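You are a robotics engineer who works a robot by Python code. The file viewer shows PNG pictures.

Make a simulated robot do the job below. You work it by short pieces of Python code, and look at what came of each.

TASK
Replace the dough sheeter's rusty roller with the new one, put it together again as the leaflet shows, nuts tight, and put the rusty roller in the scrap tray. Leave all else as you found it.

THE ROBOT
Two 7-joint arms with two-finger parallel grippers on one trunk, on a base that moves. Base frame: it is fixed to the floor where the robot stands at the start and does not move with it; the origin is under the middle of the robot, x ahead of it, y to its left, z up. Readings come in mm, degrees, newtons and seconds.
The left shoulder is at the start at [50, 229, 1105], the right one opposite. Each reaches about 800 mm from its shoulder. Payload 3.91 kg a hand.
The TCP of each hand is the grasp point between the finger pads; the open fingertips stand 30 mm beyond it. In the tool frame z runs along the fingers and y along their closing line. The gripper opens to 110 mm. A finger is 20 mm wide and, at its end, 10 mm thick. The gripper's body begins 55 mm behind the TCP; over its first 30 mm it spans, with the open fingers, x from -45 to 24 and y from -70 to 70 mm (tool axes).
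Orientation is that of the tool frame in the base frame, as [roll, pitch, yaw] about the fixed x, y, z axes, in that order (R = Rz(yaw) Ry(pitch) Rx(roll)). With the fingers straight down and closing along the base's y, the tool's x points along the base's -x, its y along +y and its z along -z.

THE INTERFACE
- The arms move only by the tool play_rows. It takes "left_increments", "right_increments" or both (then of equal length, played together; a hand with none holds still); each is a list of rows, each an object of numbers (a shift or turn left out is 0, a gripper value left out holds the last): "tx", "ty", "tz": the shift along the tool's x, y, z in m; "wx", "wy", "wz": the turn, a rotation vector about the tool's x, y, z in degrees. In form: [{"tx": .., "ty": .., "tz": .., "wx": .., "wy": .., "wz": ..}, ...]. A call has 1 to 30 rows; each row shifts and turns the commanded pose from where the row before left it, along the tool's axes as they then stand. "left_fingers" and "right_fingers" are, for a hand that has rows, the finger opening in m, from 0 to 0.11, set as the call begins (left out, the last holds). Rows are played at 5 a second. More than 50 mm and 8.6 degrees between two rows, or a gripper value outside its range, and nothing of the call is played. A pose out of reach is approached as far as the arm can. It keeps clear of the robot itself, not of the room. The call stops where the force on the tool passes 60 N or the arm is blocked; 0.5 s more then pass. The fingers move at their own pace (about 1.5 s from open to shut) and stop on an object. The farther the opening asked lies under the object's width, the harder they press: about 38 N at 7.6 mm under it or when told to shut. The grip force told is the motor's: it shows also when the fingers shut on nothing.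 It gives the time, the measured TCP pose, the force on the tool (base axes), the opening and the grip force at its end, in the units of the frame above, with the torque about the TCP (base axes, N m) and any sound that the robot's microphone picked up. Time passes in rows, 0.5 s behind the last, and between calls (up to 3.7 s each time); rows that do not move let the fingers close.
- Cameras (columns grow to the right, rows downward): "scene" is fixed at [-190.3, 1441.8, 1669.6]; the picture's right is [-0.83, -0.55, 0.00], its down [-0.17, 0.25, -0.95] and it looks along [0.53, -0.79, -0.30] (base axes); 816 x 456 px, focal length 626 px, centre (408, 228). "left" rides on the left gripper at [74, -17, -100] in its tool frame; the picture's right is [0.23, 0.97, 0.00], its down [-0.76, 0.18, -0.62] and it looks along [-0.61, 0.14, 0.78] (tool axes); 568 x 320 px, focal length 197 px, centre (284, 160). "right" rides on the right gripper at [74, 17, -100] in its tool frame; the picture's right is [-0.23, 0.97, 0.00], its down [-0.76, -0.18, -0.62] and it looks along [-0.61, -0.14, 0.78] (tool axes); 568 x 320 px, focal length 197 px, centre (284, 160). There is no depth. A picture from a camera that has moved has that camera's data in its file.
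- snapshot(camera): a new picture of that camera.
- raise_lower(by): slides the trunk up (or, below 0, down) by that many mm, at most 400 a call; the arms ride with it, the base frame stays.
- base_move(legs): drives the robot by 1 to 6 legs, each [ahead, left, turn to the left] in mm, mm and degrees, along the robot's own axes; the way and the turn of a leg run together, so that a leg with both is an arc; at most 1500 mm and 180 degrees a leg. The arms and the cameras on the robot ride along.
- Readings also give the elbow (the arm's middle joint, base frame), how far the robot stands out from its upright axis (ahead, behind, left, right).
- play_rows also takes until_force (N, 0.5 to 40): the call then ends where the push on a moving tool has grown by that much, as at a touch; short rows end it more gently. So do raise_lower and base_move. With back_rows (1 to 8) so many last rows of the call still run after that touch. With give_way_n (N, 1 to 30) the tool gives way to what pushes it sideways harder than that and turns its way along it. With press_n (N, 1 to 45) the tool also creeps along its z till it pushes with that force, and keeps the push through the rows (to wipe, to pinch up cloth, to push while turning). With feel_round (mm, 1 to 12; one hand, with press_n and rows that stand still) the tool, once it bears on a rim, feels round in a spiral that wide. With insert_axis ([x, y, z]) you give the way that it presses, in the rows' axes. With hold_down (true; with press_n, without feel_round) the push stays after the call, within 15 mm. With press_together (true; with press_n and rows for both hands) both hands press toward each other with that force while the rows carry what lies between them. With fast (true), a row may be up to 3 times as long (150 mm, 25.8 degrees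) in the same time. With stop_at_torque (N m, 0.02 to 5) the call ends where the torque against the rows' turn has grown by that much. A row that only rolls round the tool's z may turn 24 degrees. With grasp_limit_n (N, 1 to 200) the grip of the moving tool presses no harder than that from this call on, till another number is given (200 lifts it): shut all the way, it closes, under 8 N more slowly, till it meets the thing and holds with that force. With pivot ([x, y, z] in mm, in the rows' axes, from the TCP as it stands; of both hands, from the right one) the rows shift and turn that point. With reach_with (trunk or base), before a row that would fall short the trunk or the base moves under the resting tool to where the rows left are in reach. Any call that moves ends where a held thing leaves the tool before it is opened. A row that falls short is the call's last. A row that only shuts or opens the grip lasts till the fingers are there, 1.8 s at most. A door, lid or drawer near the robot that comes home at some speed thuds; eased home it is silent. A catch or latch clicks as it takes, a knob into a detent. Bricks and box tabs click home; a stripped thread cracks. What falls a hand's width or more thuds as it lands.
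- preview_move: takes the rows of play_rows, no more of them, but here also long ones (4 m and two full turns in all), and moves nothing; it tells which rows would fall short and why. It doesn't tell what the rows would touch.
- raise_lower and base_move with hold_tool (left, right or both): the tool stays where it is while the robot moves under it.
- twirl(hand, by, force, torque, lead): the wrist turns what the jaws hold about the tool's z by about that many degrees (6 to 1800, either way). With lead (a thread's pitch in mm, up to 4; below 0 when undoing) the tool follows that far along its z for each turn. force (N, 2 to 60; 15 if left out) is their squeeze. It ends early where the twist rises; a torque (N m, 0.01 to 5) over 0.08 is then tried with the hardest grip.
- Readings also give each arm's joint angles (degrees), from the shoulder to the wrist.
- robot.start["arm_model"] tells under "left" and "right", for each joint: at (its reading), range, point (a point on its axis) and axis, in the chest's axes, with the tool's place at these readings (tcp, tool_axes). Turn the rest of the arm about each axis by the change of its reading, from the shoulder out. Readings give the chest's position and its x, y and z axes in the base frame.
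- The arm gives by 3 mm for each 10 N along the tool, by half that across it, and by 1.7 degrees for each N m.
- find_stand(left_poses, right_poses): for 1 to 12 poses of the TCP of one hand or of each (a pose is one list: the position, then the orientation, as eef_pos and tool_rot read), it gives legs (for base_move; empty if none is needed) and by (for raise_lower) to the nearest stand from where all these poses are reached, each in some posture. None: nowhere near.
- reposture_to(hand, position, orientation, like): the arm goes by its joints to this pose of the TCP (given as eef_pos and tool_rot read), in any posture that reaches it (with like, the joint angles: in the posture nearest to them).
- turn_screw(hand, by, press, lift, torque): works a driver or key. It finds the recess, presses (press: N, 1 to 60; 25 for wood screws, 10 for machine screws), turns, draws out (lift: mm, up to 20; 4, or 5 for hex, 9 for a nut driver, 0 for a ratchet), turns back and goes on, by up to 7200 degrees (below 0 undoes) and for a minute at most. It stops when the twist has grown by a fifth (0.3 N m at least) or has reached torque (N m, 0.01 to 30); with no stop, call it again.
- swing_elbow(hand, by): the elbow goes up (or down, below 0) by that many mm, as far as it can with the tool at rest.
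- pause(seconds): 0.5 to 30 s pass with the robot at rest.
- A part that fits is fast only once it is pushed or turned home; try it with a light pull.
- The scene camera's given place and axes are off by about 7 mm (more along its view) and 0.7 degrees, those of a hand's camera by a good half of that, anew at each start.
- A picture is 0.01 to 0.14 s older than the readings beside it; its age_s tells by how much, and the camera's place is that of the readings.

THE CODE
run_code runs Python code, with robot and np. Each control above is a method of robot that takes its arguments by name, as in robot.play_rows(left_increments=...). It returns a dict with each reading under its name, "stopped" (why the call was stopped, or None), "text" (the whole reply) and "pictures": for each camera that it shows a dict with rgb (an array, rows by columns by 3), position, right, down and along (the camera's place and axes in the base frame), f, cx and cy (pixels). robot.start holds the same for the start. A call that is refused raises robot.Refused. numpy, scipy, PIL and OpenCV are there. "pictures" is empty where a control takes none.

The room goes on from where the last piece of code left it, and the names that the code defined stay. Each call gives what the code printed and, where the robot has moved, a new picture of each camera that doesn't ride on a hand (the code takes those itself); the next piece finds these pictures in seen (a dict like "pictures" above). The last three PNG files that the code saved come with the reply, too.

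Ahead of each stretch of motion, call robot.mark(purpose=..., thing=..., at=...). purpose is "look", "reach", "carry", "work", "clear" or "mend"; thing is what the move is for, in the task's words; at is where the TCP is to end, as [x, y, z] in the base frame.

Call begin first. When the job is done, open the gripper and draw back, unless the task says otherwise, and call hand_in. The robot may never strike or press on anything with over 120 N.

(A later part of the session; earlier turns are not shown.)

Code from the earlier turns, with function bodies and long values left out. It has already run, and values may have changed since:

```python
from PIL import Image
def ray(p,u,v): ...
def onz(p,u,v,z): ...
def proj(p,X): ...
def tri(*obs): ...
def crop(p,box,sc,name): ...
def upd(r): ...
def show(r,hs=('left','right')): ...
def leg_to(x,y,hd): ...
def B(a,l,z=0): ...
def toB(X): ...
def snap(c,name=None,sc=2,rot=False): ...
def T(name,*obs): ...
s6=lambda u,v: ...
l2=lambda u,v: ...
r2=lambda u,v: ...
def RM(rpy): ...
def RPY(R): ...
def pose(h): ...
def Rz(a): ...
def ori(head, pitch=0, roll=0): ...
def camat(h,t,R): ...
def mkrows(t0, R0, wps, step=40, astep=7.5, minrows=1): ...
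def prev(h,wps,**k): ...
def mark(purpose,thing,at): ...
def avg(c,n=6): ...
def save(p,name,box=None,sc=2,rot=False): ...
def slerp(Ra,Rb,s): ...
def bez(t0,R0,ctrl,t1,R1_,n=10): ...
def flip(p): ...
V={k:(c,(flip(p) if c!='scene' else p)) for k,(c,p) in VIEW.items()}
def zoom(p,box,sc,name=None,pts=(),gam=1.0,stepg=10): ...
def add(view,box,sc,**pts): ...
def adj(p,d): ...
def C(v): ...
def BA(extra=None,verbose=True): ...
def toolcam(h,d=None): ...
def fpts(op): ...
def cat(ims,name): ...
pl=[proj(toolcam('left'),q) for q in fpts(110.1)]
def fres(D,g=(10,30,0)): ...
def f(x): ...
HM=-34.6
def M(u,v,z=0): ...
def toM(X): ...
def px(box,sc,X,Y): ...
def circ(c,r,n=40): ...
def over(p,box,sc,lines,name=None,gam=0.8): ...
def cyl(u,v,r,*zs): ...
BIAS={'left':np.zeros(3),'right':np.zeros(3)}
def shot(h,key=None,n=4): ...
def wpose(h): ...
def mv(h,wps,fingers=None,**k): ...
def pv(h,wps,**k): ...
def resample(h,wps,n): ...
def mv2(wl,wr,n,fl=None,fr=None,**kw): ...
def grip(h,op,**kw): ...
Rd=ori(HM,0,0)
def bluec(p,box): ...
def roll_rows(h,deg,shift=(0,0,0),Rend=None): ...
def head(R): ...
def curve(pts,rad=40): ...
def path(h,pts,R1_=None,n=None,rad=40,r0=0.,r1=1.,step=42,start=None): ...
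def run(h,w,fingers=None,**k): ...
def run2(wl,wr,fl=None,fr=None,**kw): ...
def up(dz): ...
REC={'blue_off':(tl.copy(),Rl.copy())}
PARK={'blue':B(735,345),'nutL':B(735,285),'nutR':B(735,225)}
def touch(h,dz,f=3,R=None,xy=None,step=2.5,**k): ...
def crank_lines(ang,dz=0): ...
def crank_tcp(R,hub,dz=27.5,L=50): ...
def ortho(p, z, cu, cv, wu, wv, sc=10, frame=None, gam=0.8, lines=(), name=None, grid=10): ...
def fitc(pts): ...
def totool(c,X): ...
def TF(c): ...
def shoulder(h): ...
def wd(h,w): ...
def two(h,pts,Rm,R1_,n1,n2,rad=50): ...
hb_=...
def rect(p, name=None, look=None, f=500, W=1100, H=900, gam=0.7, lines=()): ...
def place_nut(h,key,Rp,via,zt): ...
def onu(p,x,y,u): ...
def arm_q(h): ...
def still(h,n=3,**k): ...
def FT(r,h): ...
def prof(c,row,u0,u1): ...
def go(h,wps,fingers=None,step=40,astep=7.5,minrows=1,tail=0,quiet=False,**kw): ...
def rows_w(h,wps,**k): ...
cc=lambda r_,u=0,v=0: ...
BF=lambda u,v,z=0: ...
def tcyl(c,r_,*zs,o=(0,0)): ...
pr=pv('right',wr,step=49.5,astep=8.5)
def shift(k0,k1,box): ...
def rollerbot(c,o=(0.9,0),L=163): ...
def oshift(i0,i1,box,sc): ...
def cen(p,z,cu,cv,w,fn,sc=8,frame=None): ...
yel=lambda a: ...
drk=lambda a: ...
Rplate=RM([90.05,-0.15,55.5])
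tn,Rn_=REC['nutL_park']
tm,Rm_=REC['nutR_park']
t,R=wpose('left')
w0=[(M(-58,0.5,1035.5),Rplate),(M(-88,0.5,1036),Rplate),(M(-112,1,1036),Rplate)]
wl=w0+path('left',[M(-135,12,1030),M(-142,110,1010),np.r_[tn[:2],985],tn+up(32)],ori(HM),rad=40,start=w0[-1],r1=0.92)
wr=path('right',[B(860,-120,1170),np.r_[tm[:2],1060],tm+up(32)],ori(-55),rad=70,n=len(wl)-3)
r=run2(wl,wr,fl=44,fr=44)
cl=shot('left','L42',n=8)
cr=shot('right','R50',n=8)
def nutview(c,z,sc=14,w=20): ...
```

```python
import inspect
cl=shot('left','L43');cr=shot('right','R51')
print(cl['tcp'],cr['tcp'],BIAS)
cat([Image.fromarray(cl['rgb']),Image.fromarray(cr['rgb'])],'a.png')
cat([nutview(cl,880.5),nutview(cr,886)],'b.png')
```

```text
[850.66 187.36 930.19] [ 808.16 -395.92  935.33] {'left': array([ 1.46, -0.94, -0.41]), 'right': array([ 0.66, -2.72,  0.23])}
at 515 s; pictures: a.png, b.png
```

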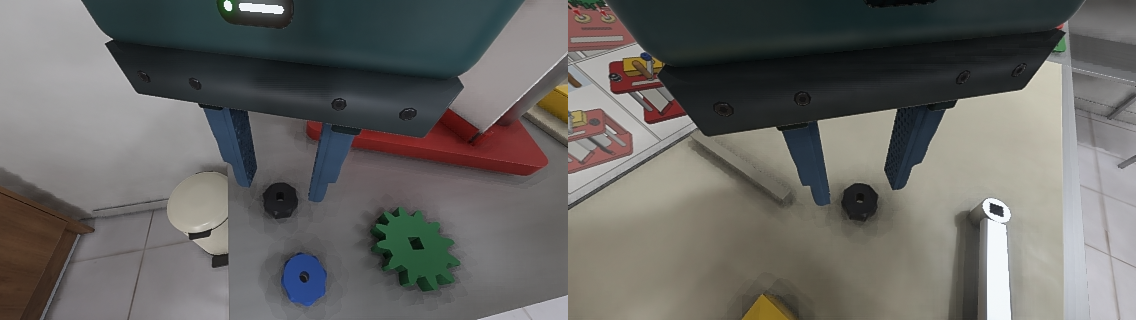

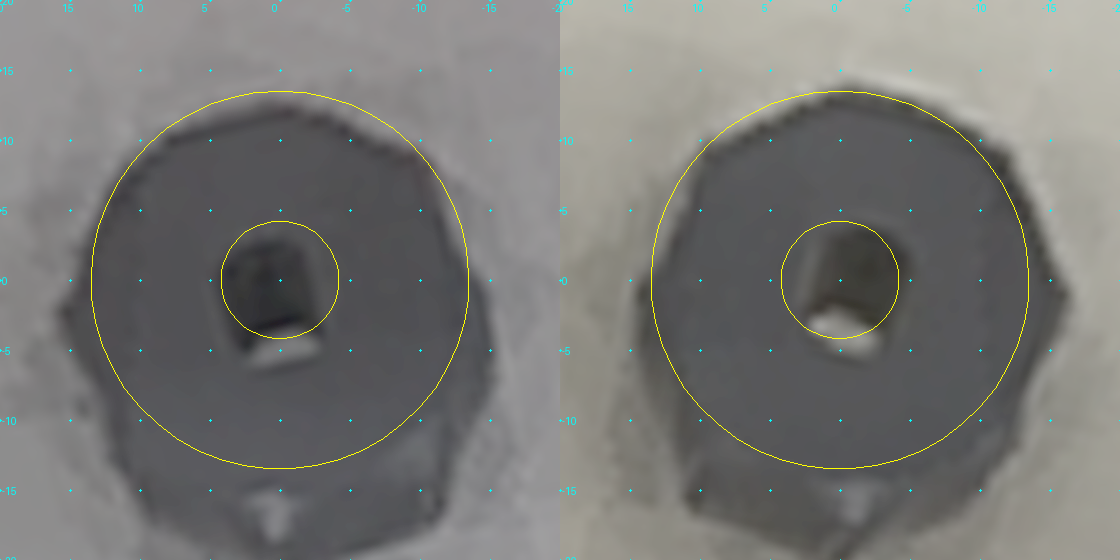

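```python
tl=TF(cl)(-1.0,0.4,0); tl[2]=897.0
tr=TF(cr)(-0.5,-1.1,0); tr[2]=903.5
print(tl,tr,head(cl['R']),head(cr['R']))
mark('reach','black nuts',tl)
wl=path('left',[tl],ori(HM),n=3); wr=path('right',[tr],ori(-55),n=3)
r=run2(wl,wr)
r=upd(robot.play_rows(left_increments=[dict(tx=0.)],right_increments=[dict(tx=0.)],left_fingers=0.0,right_fingers=0.0,grasp_limit_n=20)); show(r)
cl=shot('left','L44');cr=shot('right','R52')
print(cl['tcp'],cr['tcp'])
cat([nutview(cl,880.5),nutview(cr,886.2)],'b.png')
```

```text
[850.07 188.26 897.  ] [ 806.97 -396.15  903.5 ] -34.735414282505445 -54.6699907823014
stopped: None | clock 516.2
left [848.3, 188.7, 894.8] [-179.9, -0.3, 145.3] F [0.5, 0.2, -1.2] T [-0.02, 0.01, 0.0] open 43.8 grip 0.1 q [64.6, 33.6, -85.3, 82.9, 70.1, -78.5, 10.0]
right [807.3, -394.4, 902.9] [179.7, 0.2, 124.7] F [-0.4, -0.2, 0.5] T [0.0, -0.01, -0.01] open 44.2 grip 0.1 q [82.9, 72.6, -114.3, 100.2, -98.7, 59.7, -88.5]
stopped: None | clock 517.4
left [848.6, 188.9, 895.3] [-179.7, 0.2, 145.3] F [0.0, -0.4, -0.6] T [0.01, 0.01, 0.01] open 28.0 grip 18.6 q [64.5, 33.8, -85.1, 83.2, 70.1, -78.1, 10.0]
right [807.3, -394.3, 903.0] [179.7, 0.2, 124.9] F [0.4, -0.3, -0.3] T [0.01, 0.0, 0.04] open 28.1 grip 17.7 q [82.9, 72.6, -114.3, 100.3, -98.7, 59.6, -88.5]
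[849.69 187.08 895.32] [ 807.4  -396.12  903.28]
at 517 s; pictures: scene, b.png
```

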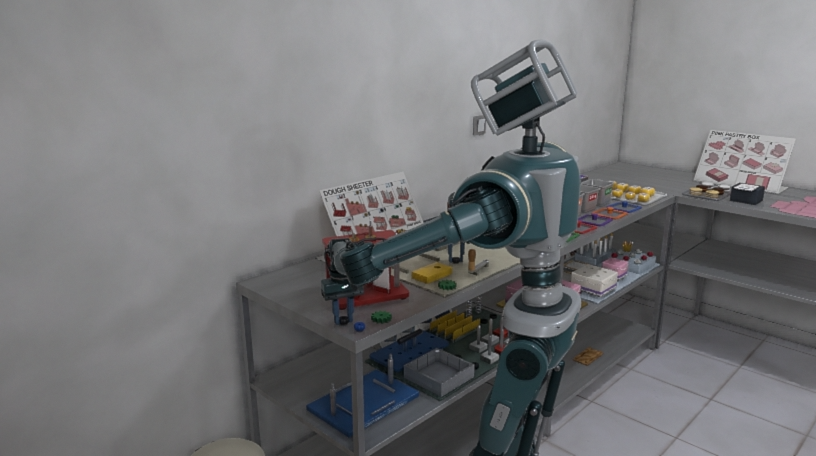

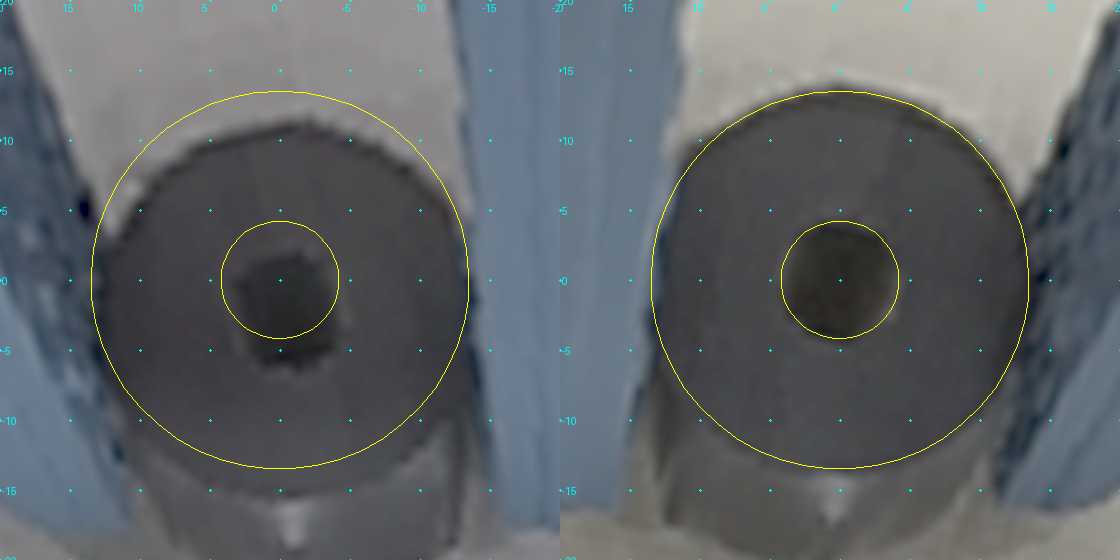

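```python
print(toM(cl['tcp']),toM(cr['tcp']), toM(REC['nutL_off']), toM(REC['nutR_off']))
pl=toM(cl['tcp']); pr=toM(cr['tcp'])
wl=path('left',[M(pl[0],pl[1],1000),M(-50,175,1125),M(-1,94.7,1125),M(-1,94.7,1108)],ori(HM),rad=50)
wr=path('right',[M(pr[0],pr[1],1020),M(-20,-300,1125)],ori(-50),rad=50,n=len(wl))
print(len(wl),[np.round(toM(t)) for t,R in wl]); print(wd('left',wl),wd('right',wr))
pv('left',wl,step=49.5,astep=8.5); pv('right',wr,step=49.5,astep=8.5)
print([k for k in V])
```

```text
Traceback (most recent call last):
  File "code96", line 1, in <module>
    print(toM(cl['tcp']),toM(cr['tcp']), toM(REC['nutL_off']), toM(REC['nutR_off']))
                                         ~~~^^^^^^^^^^^^^^^^^
  File "code22", line 5, in toM
    def toM(X): return Rz(HM).T@(np.array(X,float)-O)
                                 ~~~~~~~~^^^^^^^^^
ValueError: setting an array element with a sequence. The requested array has an inhomogeneous shape after 2 dimensions. The detected shape was (2, 3) + inhomogeneous part.
at 517 s; pictures: none, as the robot has not moved
```

```python
print(toM(cl['tcp']),toM(cr['tcp']), toM(REC['nutL_off'][0]), toM(REC['nutR_off'][0]), head(REC['nutL_off'][1]),head(REC['nutR_off'][1]))
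pl=toM(cl['tcp']); pr=toM(cr['tcp'])
wl=path('left',[M(pl[0],pl[1],1040),M(-60,150,1130),M(-1,94.7,1130),M(-1,94.7,1108)],ori(HM),rad=50)
wr=path('right',[M(pr[0],pr[1],1020),M(30,-320,1125)],ori(-50),rad=50,n=len(wl))
print(len(wl),[np.round(toM(t)) for t,R in wl]); print(wd('left',wl),wd('right',wr))
pv('left',wl,step=49.5,astep=8.5); pv('right',wr,step=49.5,astep=8.5)
print([k for k in V])
```

```text
[-144.52  124.47  895.32] [ 151.83 -379.6   903.28] [   0.4    95.92 1087.07] [   0.46  -95.53 1089.56] 103.20000000000002 30.099999999999984
10 [array([-145.,  124.,  917.]), array([-145.,  124.,  955.]), array([-144.,  125.,  994.]), array([-138.,  127., 1032.]), array([-120.,  132., 1065.]), array([ -95.,  140., 1093.]), array([ -66.,  141., 1118.]), array([ -34.,  125., 1130.]), array([  -6.,   99., 1126.]), array([  -1.,   95., 1108.])]
[475, 464, 455, 457, 472, 498, 526, 547, 561, 563] [415, 405, 396, 384, 368, 349, 332, 316, 303, 297]
10 rows: every row is in reach
10 rows: every row is in reach
['L0', 'R0', 'S', 'L1', 'R1', 'R2', 'R3', 'L2', 'R4', 'L2b', 'L3', 'R5', 'L4', 'L5', 'R6', 'L6', 'R7', 'L7', 'L8', 'R8', 'R9', 'Lp1', 'L9', 'R10', 'R11', 'R12', 'R13', 'R14', 'R15', 'L10', 'R16', 'R17', 'L11', 'R18', 'L12', 'L13', 'L13b', 'L14', 'L15', 'L16', 'L17', 'L18', 'L18b', 'L19', 'L20', 'L21', 'L22', 'L23', 'L23b', 'L24', 'L25', 'L26', 'L27', 'Lp_nutL', 'Lp_nutLb', 'L28', 'R19', 'R20', 'R21', 'R22', 'L29', 'Lp_nutR', 'Lp_nutRb', 'L30', 'R23', 'L31', 'L32', 'R24', 'L33', 'R25', 'L34', 'R26', 'L35', 'R27', 'R28', 'R29', 'R30', 'R31', 'R32', 'R33', 'R34', 'R35', 'R36', 'R37', 'R38', 'R39', 'R40', 'R41', 'R42', 'R43', 'L36', 'R44', 'L37', 'R45', 'L38', 'R46', 'L39', 'R47', 'L40', 'R48', 'L41', 'R49', 'L42', 'R50', 'L43', 'R51', 'L44', 'R52']
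at 517 s; pictures: scene
```

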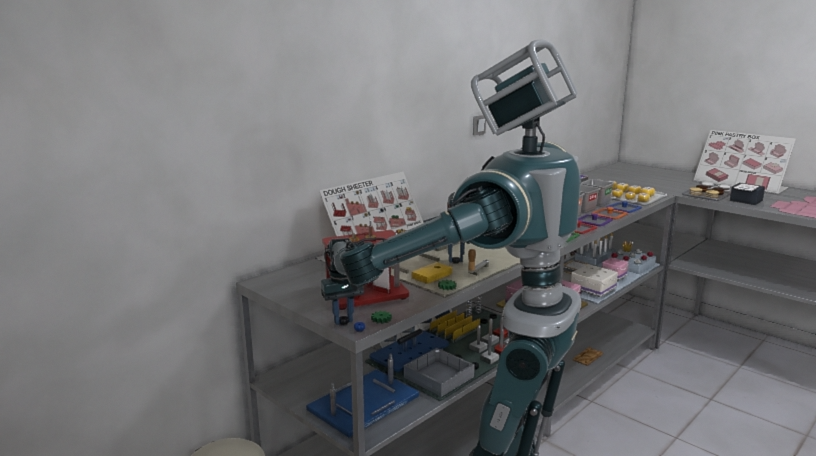

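```python
mark('carry','black nuts',M(-1,94.7,1108))
wr=path('right',[M(pr[0],pr[1],1020),M(30,-300,1125)],ori(-50),rad=50,n=len(wl))
r=run2(wl,wr)
cl=shot('left','L45',6)
print(toM(cl['tcp']),head(cl['R']))
over(cl,(180,130,400,320),5,cyl(0,94.7,4,1042.5,1061)+cyl(0,94.7,15,1042.5),'a.png',gam=0.6)
cat([nutview(cl,cl['tcp'][2]-16.7)],'b.png')
```

```text
stopped: None | clock 519.9
left [948.9, 81.4, 1108.1] [179.6, -0.1, 145.3] F [-0.4, -0.9, -0.2] T [0.02, 0.01, 0.02] open 27.9 grip 18.0 q [88.3, 7.7, -78.5, 54.1, 81.5, -98.3, 5.1]
right [752.4, -259.6, 1125.4] [-179.7, -0.1, 130.0] F [-0.3, 0.4, 0.2] T [-0.01, 0.01, 0.03] open 28.1 grip 18.1 q [107.3, 68.3, -98.8, 126.8, -80.3, 92.3, -66.0]
[  -0.88   94.51 1108.89] -34.68027165673121
at 520 s; pictures: scene, a.png, b.png
```

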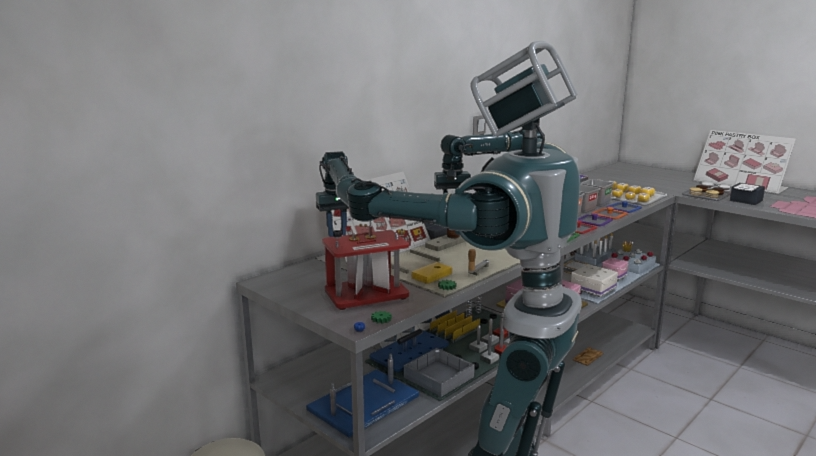

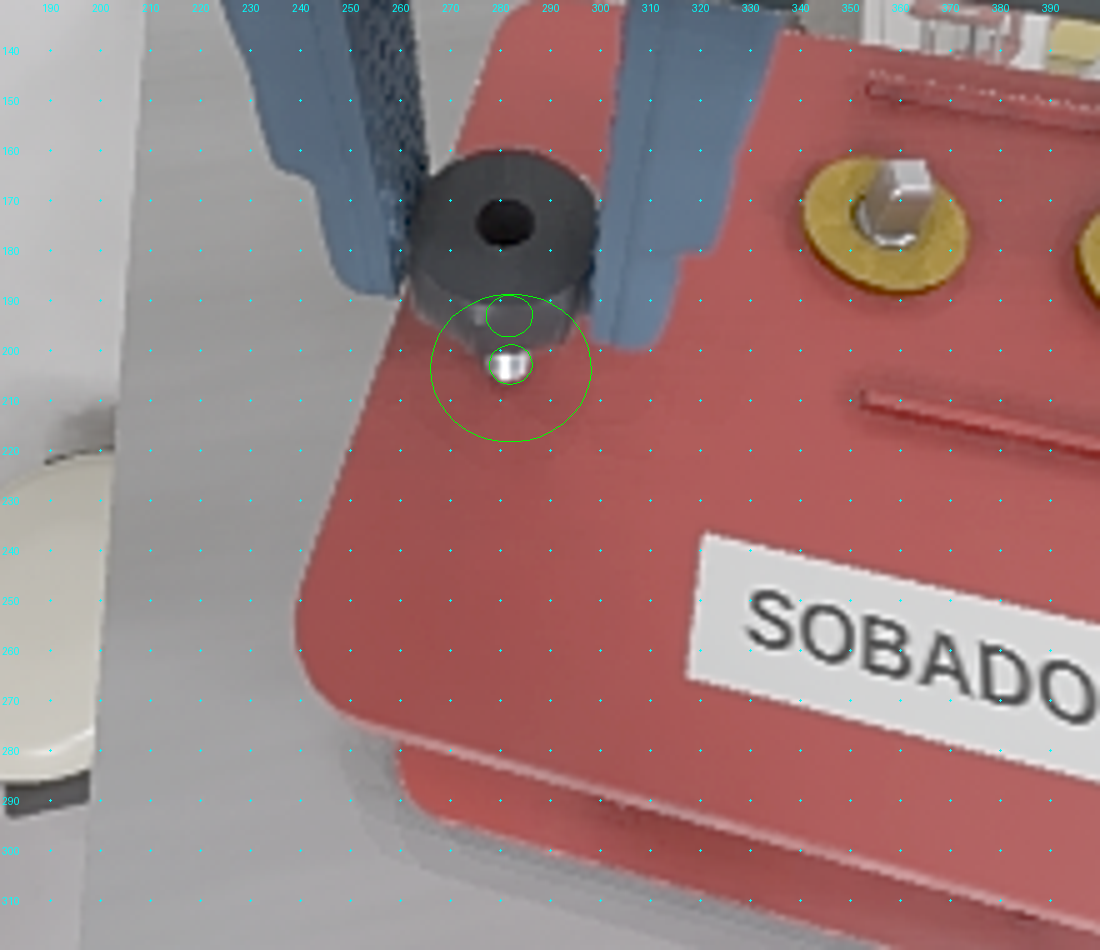

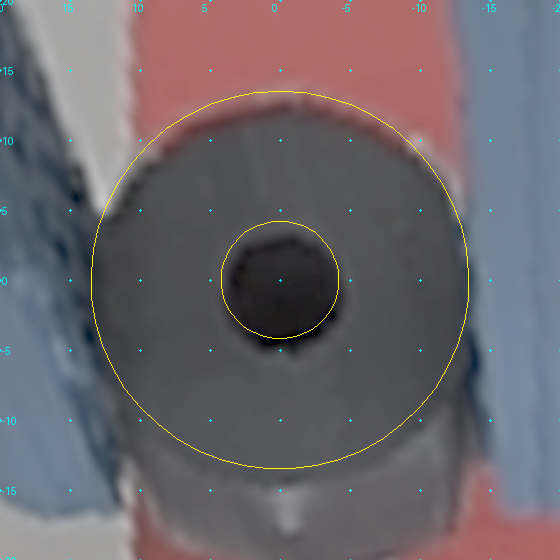

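```python
mark('carry','left black nut',M(1.1,95.3,1084))
r=mv('left',[(M(1.1,95.3,1100),Rd),(M(1.1,95.3,1080),Rd)],step=4,until_force=3)
print(FT(r,'left'))
cl=shot('left','L46',6)
print(toM(cl['tcp']),head(cl['R']))
over(cl,(180,130,400,320),5,cyl(0,94.7,4,1042.5,1061)+cyl(0,94.7,15,1042.5),'a.png',gam=0.6)
cat([nutview(cl,cl['tcp'][2]-16.7)],'b.png')
```

```text
stopped: stopped in row 8 (left hand): the force on the tool changed by as much as was asked; the commanded pose now lies on the row's line, as far along as the tool got | clock 522.1
left [952.3, 80.8, 1083.0] [-179.9, 0.0, 145.4] F [1.1, 0.2, 0.5] T [-0.02, 0.04, 0.0] open 27.9 grip 17.9 q [85.7, 7.4, -78.8, 53.0, 80.2, -96.0, 4.3]
  err [ 1.32 -0.13  3.79] [-0.08  0.06  0.  ]
(array([0.79, 0.79, 0.5 ]), array([-0.04,  0.02,  0.  ]))
[   1.16   95.87 1083.11] -34.67514055740738
at 522 s; pictures: scene, a.png, b.png
```

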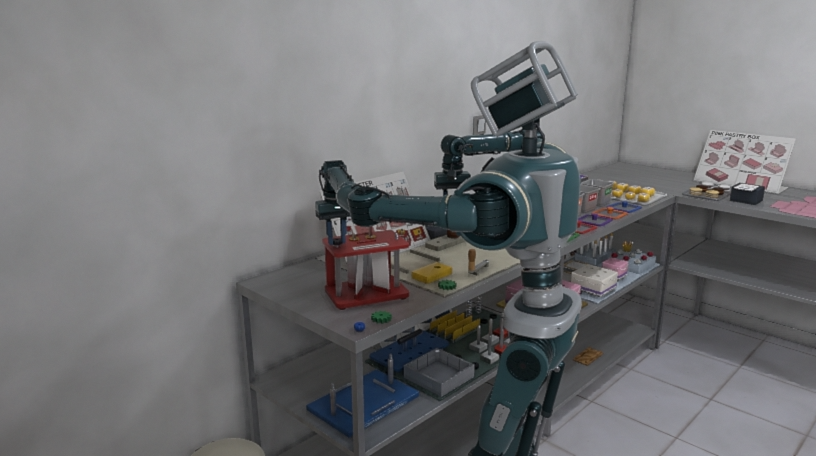

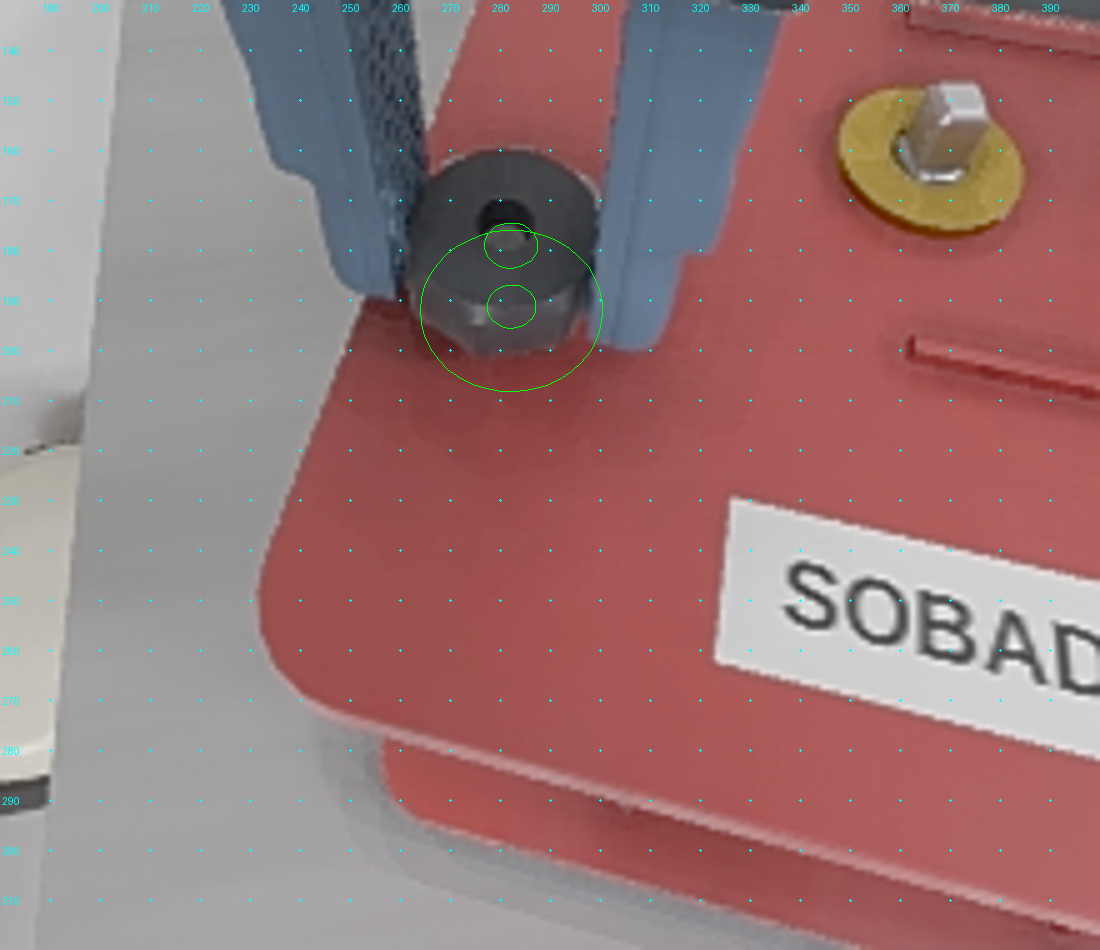

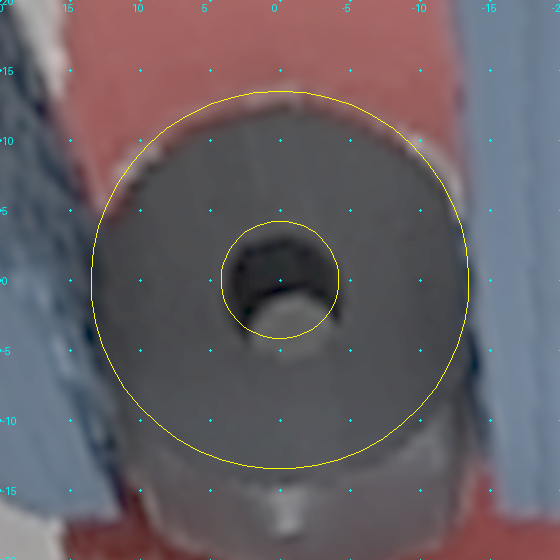

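```python
mark('work','left black nut',M(0.5,95.3,1078))
r=upd(robot.twirl(hand='left',by=1800,force=20,torque=1.0,lead=1.5))
print(r['text'][:900]); show(r,('left',)); print(r['left_elbow'])
cl=shot('left','L47',6)
print(toM(cl['tcp']),head(cl['R']))
over(cl,(180,130,400,320),5,cyl(0,94.7,4,1061)+cyl(0,94.7,14,1042.5,1061.3),'a.png',gam=0.6)
cat([nutview(cl,cl['tcp'][2]-16.7)],'b.png')
```

```text
clock: 580.4
left_eef_pos: [952.3, 82.4, 1078.7]
left_tool_rot: [-179.6, 0.0, -4.6]
left_wrist_force: [-0.2, 0.0, 0.1]
left_mean force: [-0.1, 0.21, 0.03]
left_ft_torque: [-0.04, -0.02, 0.0]
left_opening: 44.1
left_grip_force: 0.1
left_joint angles: [74.9, 3.0, -54.8, 53.5, 55.8, -106.6, -149.9]
left_elbow: [702.6, 231.4, 1194.0]
right_eef_pos: [752.5, -259.9, 1125.3]
right_tool_rot: [-179.8, 0.0, 130.0]
right_wrist_force: [-0.2, -0.7, 0.8]
right_mean force: [-0.11, -0.07, -0.36]
right_ft_torque: [0.01, -0.02, 0.0]
right_opening: 28.1
right_grip_force: 18.3
right_joint angles: [107.4, 68.4, -98.7, 126.8, -80.3, 92.3, -66.0]
right_elbow: [603.2, -519.7, 1304.1]
trunk travel left (down, up): [-484.0, 19.0]
robot x, y, heading: [378.6, -30.1, 5.8]
stands out: [686.0, 295.0, 304.0, 573.0]
chest position: [376.3, -30.3, 1264.4]
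chest axes: [[0.9949, 0.1012, 0.0], [-0.1012, 0.9949, 0.0], [0.0,
stopped: None | clock 580.4
left [952.3, 82.4, 1078.7] [-179.6, 0.0, -4.6] F [-0.2, 0.0, 0.1] T [-0.04, -0.02, 0.0] open 44.1 grip 0.1 q [74.9, 3.0, -54.8, 53.5, 55.8, -106.6, -149.9]
[702.6, 231.4, 1194.0]
[  -0.3    95.82 1079.19] 175.30869771619936
at 580 s; pictures: scene, a.png, b.png
```

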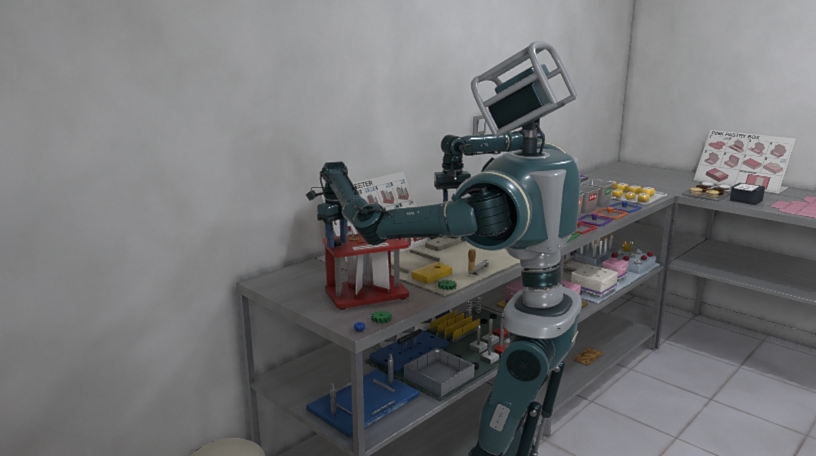

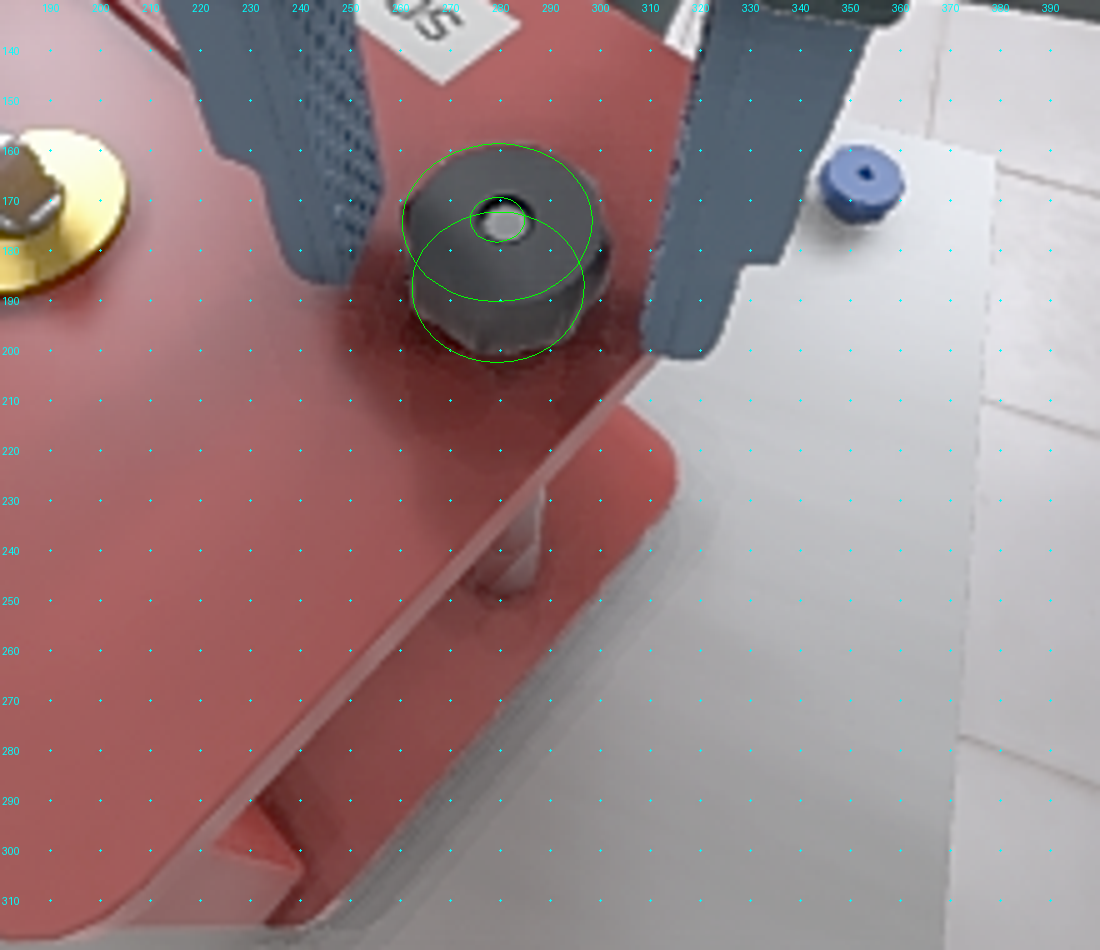

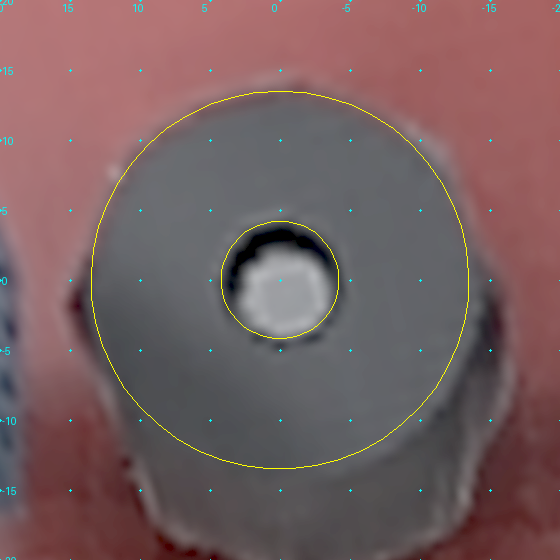

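```python
print(r['text'][900:])
```

```text
0.0, 1.0]]
fingers rolled: 1050.0
strokes: 7
at 580 s; pictures: none, as the robot has not moved
```

```python
r=upd(robot.swing_elbow(hand='left',by=70)); show(r,('left',))
r=upd(robot.twirl(hand='left',by=900,force=20,torque=1.0,lead=1.5))
print(r['text'][860:]); show(r,('left',)); print(r['left_elbow'])
cl=shot('left','L48',6)
print(toM(cl['tcp']),head(cl['R']))
over(cl,(180,130,400,320),5,cyl(0,94.7,4,1061)+cyl(0,94.7,14,1042.5,1061.3),'a.png',gam=0.6)
cat([nutview(cl,1061.3)],'b.png')
```

```text
stopped: None | clock 581.6
left [952.2, 82.5, 1078.5] [-179.5, 0.0, -4.5] F [0.0, -0.4, 0.3] T [0.0, 0.01, 0.0] open 44.1 grip 0.0 q [89.6, 7.9, -87.4, 53.5, 87.7, -92.0, -144.9]
2, 0.0], [-0.1012, 0.9949, 0.0], [0.0, 0.0, 1.0]]
fingers rolled: 440.0
strokes: 5
stopped: it turns too hard, or the strokes slip, at about 0.89 N m
stopped: it turns too hard, or the strokes slip, at about 0.89 N m | clock 625.8
left [952.2, 82.9, 1076.6] [-180.0, -0.2, 63.1] F [1.0, 0.3, 0.0] T [0.01, -0.02, -0.02] open 43.6 grip 0.1 q [76.7, 4.2, -59.0, 53.5, 60.3, -104.7, -81.1]
[705.3, 238.9, 1198.2]
[   0.72   95.1  1075.76] -116.96143371063661
at 626 s; pictures: scene, a.png, b.png
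```

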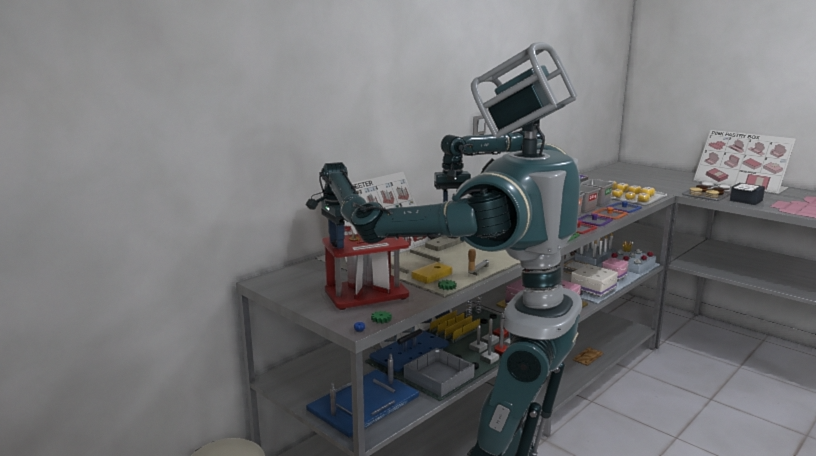

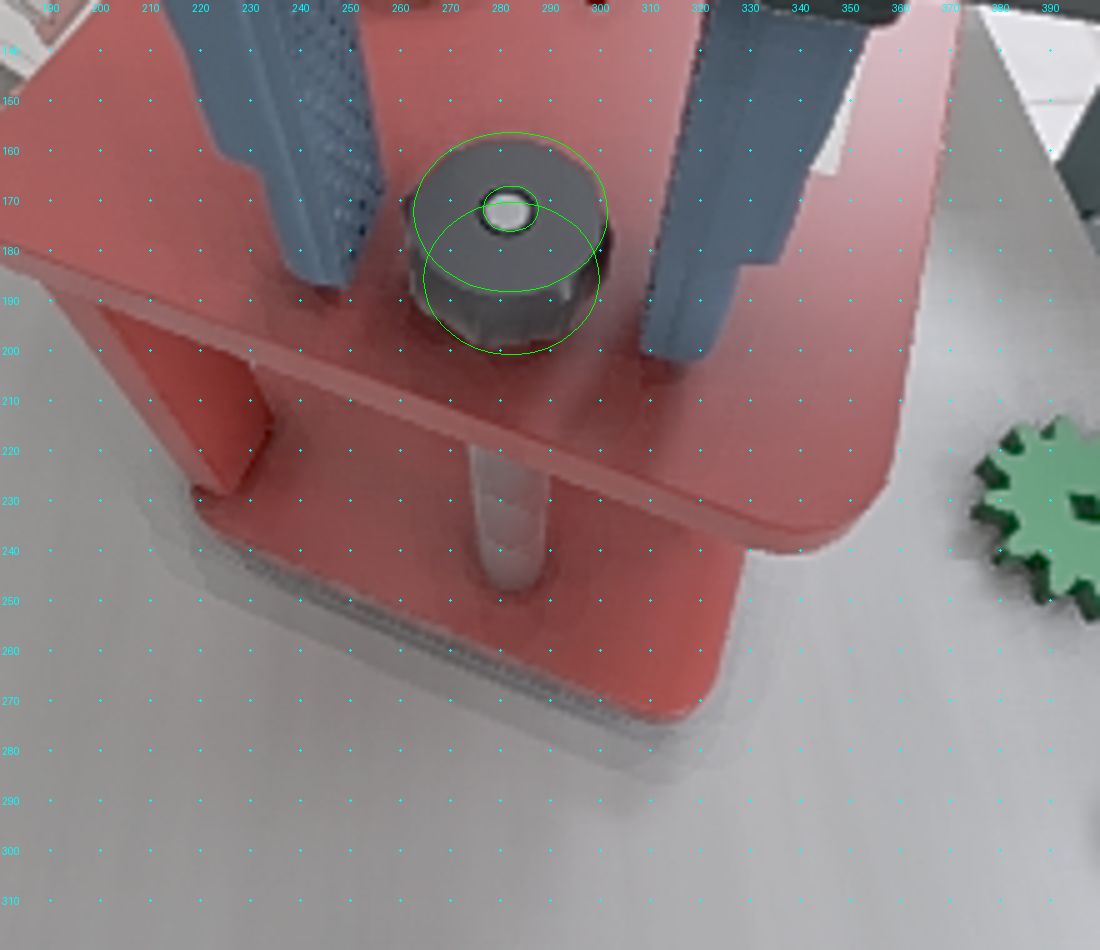

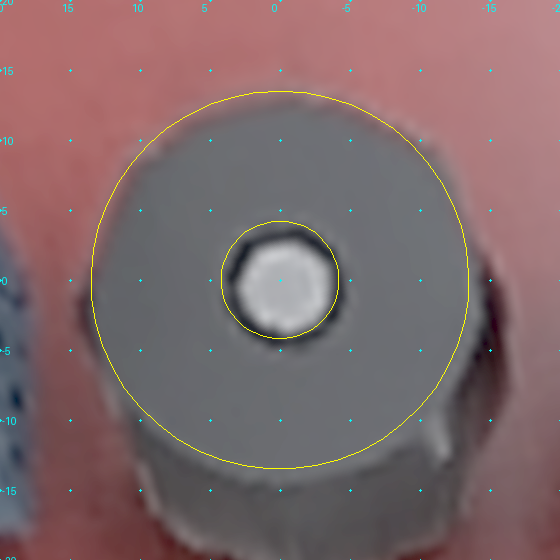

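```python
print(toM(PARK['gL']),toM(PARK['gR']),toM(PARK['cover']),toM(PARK['crank']),toM(PARK['blue']))
pl=toM(cl['tcp'])
wl=path('left',[M(pl[0],pl[1],1125),M(-80,120,1125),M(-155,120,1085)],ori(HM-90),rad=30,n=8,r0=.3)
cr=shot('right','R53')
wr=path('right',[M(5,-150,1130),M(0,-94.7,1130),M(0,-94.7,1108)],ori(-50),rad=30,n=8)
print([np.round(toM(t)) for t,R in wl]);print([np.round(toM(t)) for t,R in wr]); print(wd('left',wl),wd('right',wr))
pv('left',wl,step=49.5,astep=8.5); pv('right',wr,step=49.5,astep=8.5)
mark('carry','right black nut',M(0,-94.7,1108))
r=run2(wl,wr)
cr=shot('right','R54',6)
print(toM(cr['tcp']),head(cr['R']))
over(cr,(180,130,400,320),5,cyl(0,-94.7,4,1042.5,1061)+cyl(0,-94.7,15,1042.5),'a.png',gam=0.6)
cat([nutview(cr,cr['tcp'][2]-17)],'b.png')
```

```text
[-158.     16.69    0.  ] [ -31.24 -258.61    0.  ] [  72.32 -248.66    0.  ] [  56.53 -420.42    0.  ] [-200.17   96.51    0.  ]
[array([   1.,   95., 1092.]), array([  -6.,   97., 1119.]), array([ -33.,  106., 1125.]), array([ -61.,  114., 1125.]), array([ -89.,  119., 1119.]), array([-115.,  120., 1106.]), array([-141.,  120., 1093.]), array([-155.,  120., 1085.])]
[array([  27., -283., 1126.]), array([  22., -252., 1127.]), array([  17., -221., 1128.]), array([  12., -190., 1129.]), array([   7., -159., 1130.]), array([   3., -127., 1130.]), array([   0.,  -97., 1125.]), array([   0.,  -95., 1108.])]
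[563, 559, 538, 517, 494, 471, 448, 436] [315, 331, 348, 367, 388, 411, 434, 435]
8 rows: every row is in reach
8 rows: every row is in reach
stopped: None | clock 627.9
left [836.4, 191.1, 1085.1] [179.6, -0.3, 55.4] F [-0.1, 0.0, 0.7] T [0.04, -0.01, 0.0] open 43.6 grip 0.1 q [78.7, 38.5, -72.4, 97.0, 82.0, -101.2, -74.2]
right [842.3, -75.3, 1108.6] [-179.8, -0.1, 130.1] F [-0.5, 0.0, -0.4] T [-0.01, 0.0, -0.02] open 27.9 grip 17.8 q [100.9, 28.4, -97.6, 96.5, -80.6, 86.8, -57.0]
[   0.91  -95.2  1109.21] -49.94114476902229
at 628 s; pictures: scene, a.png, b.png
```

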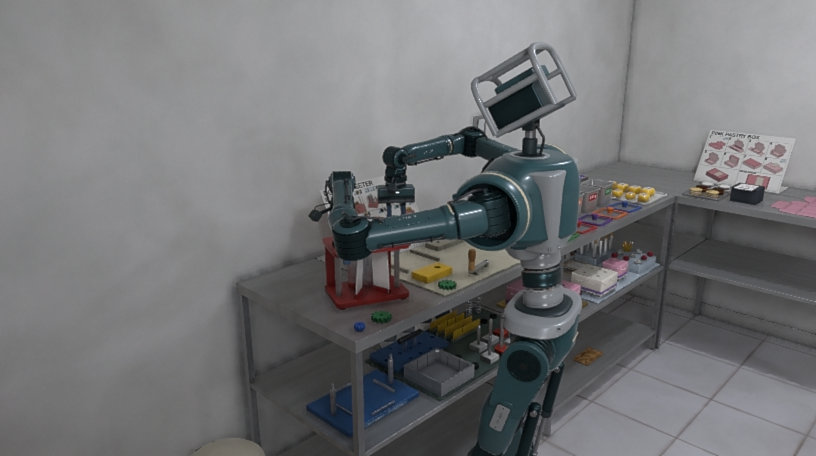

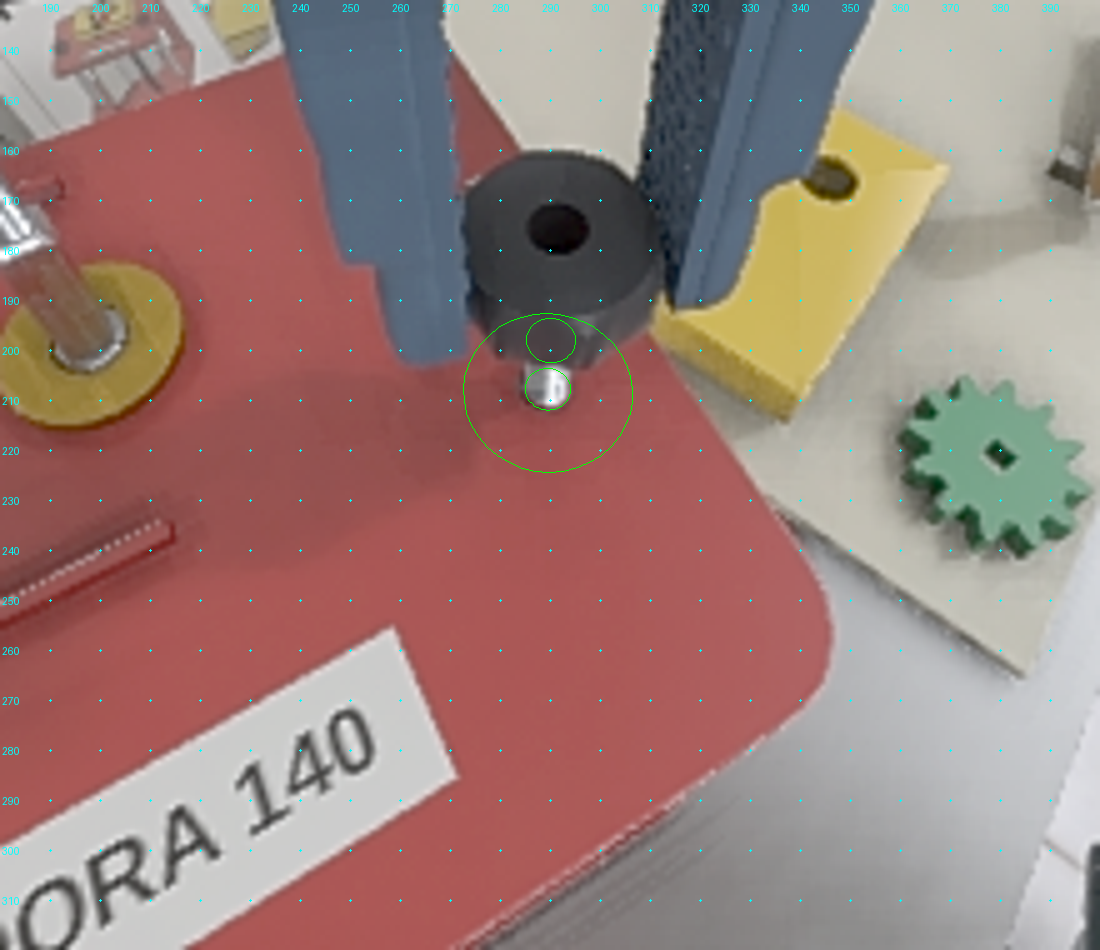

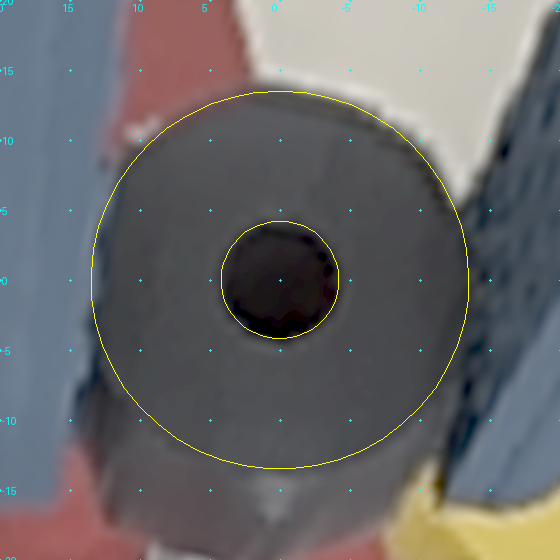

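```python
mark('carry','right black nut',M(0.3,-94.6,1084))
Rr=ori(-50)
r=mv('right',[(M(0.3,-94.6,1100),Rr),(M(0.3,-94.6,1080),Rr)],step=4,until_force=3)
print(FT(r,'right'))
cr=shot('right','R55',6)
print(toM(cr['tcp']),head(cr['R']))
cat([nutview(cr,cr['tcp'][2]-17)],'b.png')
```

```text
stopped: stopped in row 6 (right hand): the force on the tool changed by as much as was asked; the commanded pose now lies on the row's line, as far along as the tool got | clock 629.5
right [843.5, -73.8, 1095.6] [179.7, -0.1, 130.0] F [-1.1, 0.0, 0.1] T [-0.01, -0.03, -0.02] open 27.9 grip 17.8 q [99.6, 28.6, -98.1, 97.0, -82.1, 85.3, -56.7]
  err [ 1.36  0.66 16.21] [ 0.27 -0.17 -0.  ]
(array([-0.91, -0.62,  0.1 ]), array([ 0.01, -0.03, -0.02]))
[  -0.42  -93.57 1096.06] -50.00050763231321
at 630 s; pictures: scene, b.png
```

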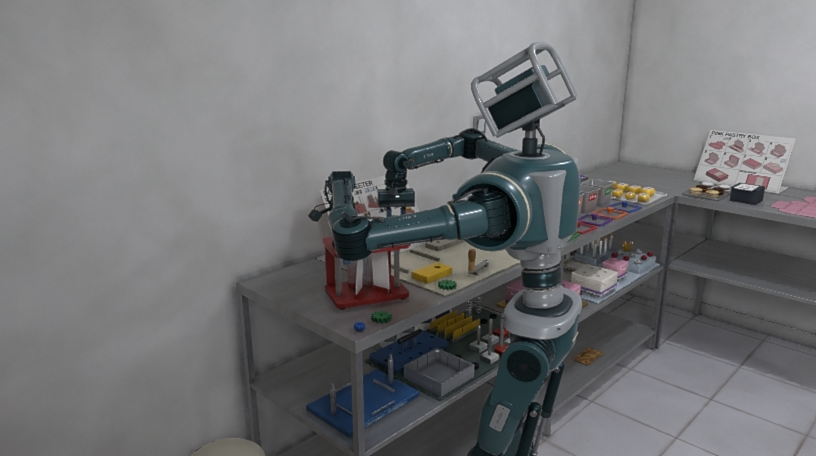

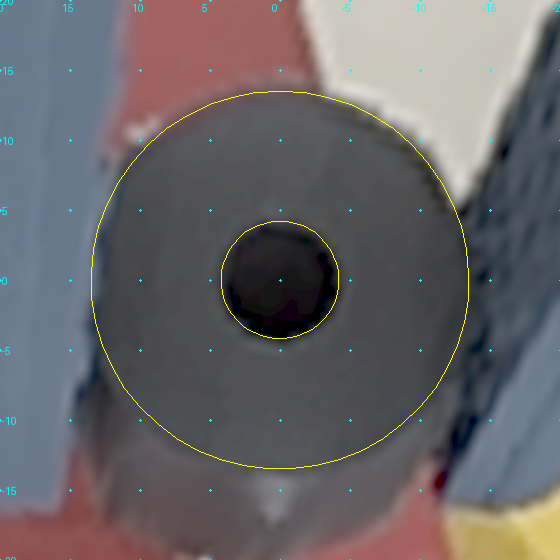

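```python
over(cr,(240,150,340,230),10,cyl(0,-94.7,4,1042.5,1061)+cyl(0,-94.7,15,1042.5),'a.png',gam=0.6)
ims=[]
for k in ['R54','R55']:
    c=C(k); ims.append(ortho(c,c['tcp'][2]-1042.5,0,0,15,15,sc=18,frame=TF(c),gam=0.6,grid=5,lines=[cc(4)]))
    print(k,np.round(c['R'].T@(M(0,-94.7,1042.5)-c['tcp']),2))
cat(ims,'b.png')
c=cr
ortho(c,1046.5,30,-40,70,80,sc=6,gam=.7,lines=[cc(15,45.2,-26.8),cc(15,45.4,26.7),cc(4,0,-94.7)],name='c.png')
```

```text
R54 [ 0.88  0.44 66.71]
R55 [-0.81 -1.25 53.55]
at 630 s; pictures: a.png, b.png, c.png
```

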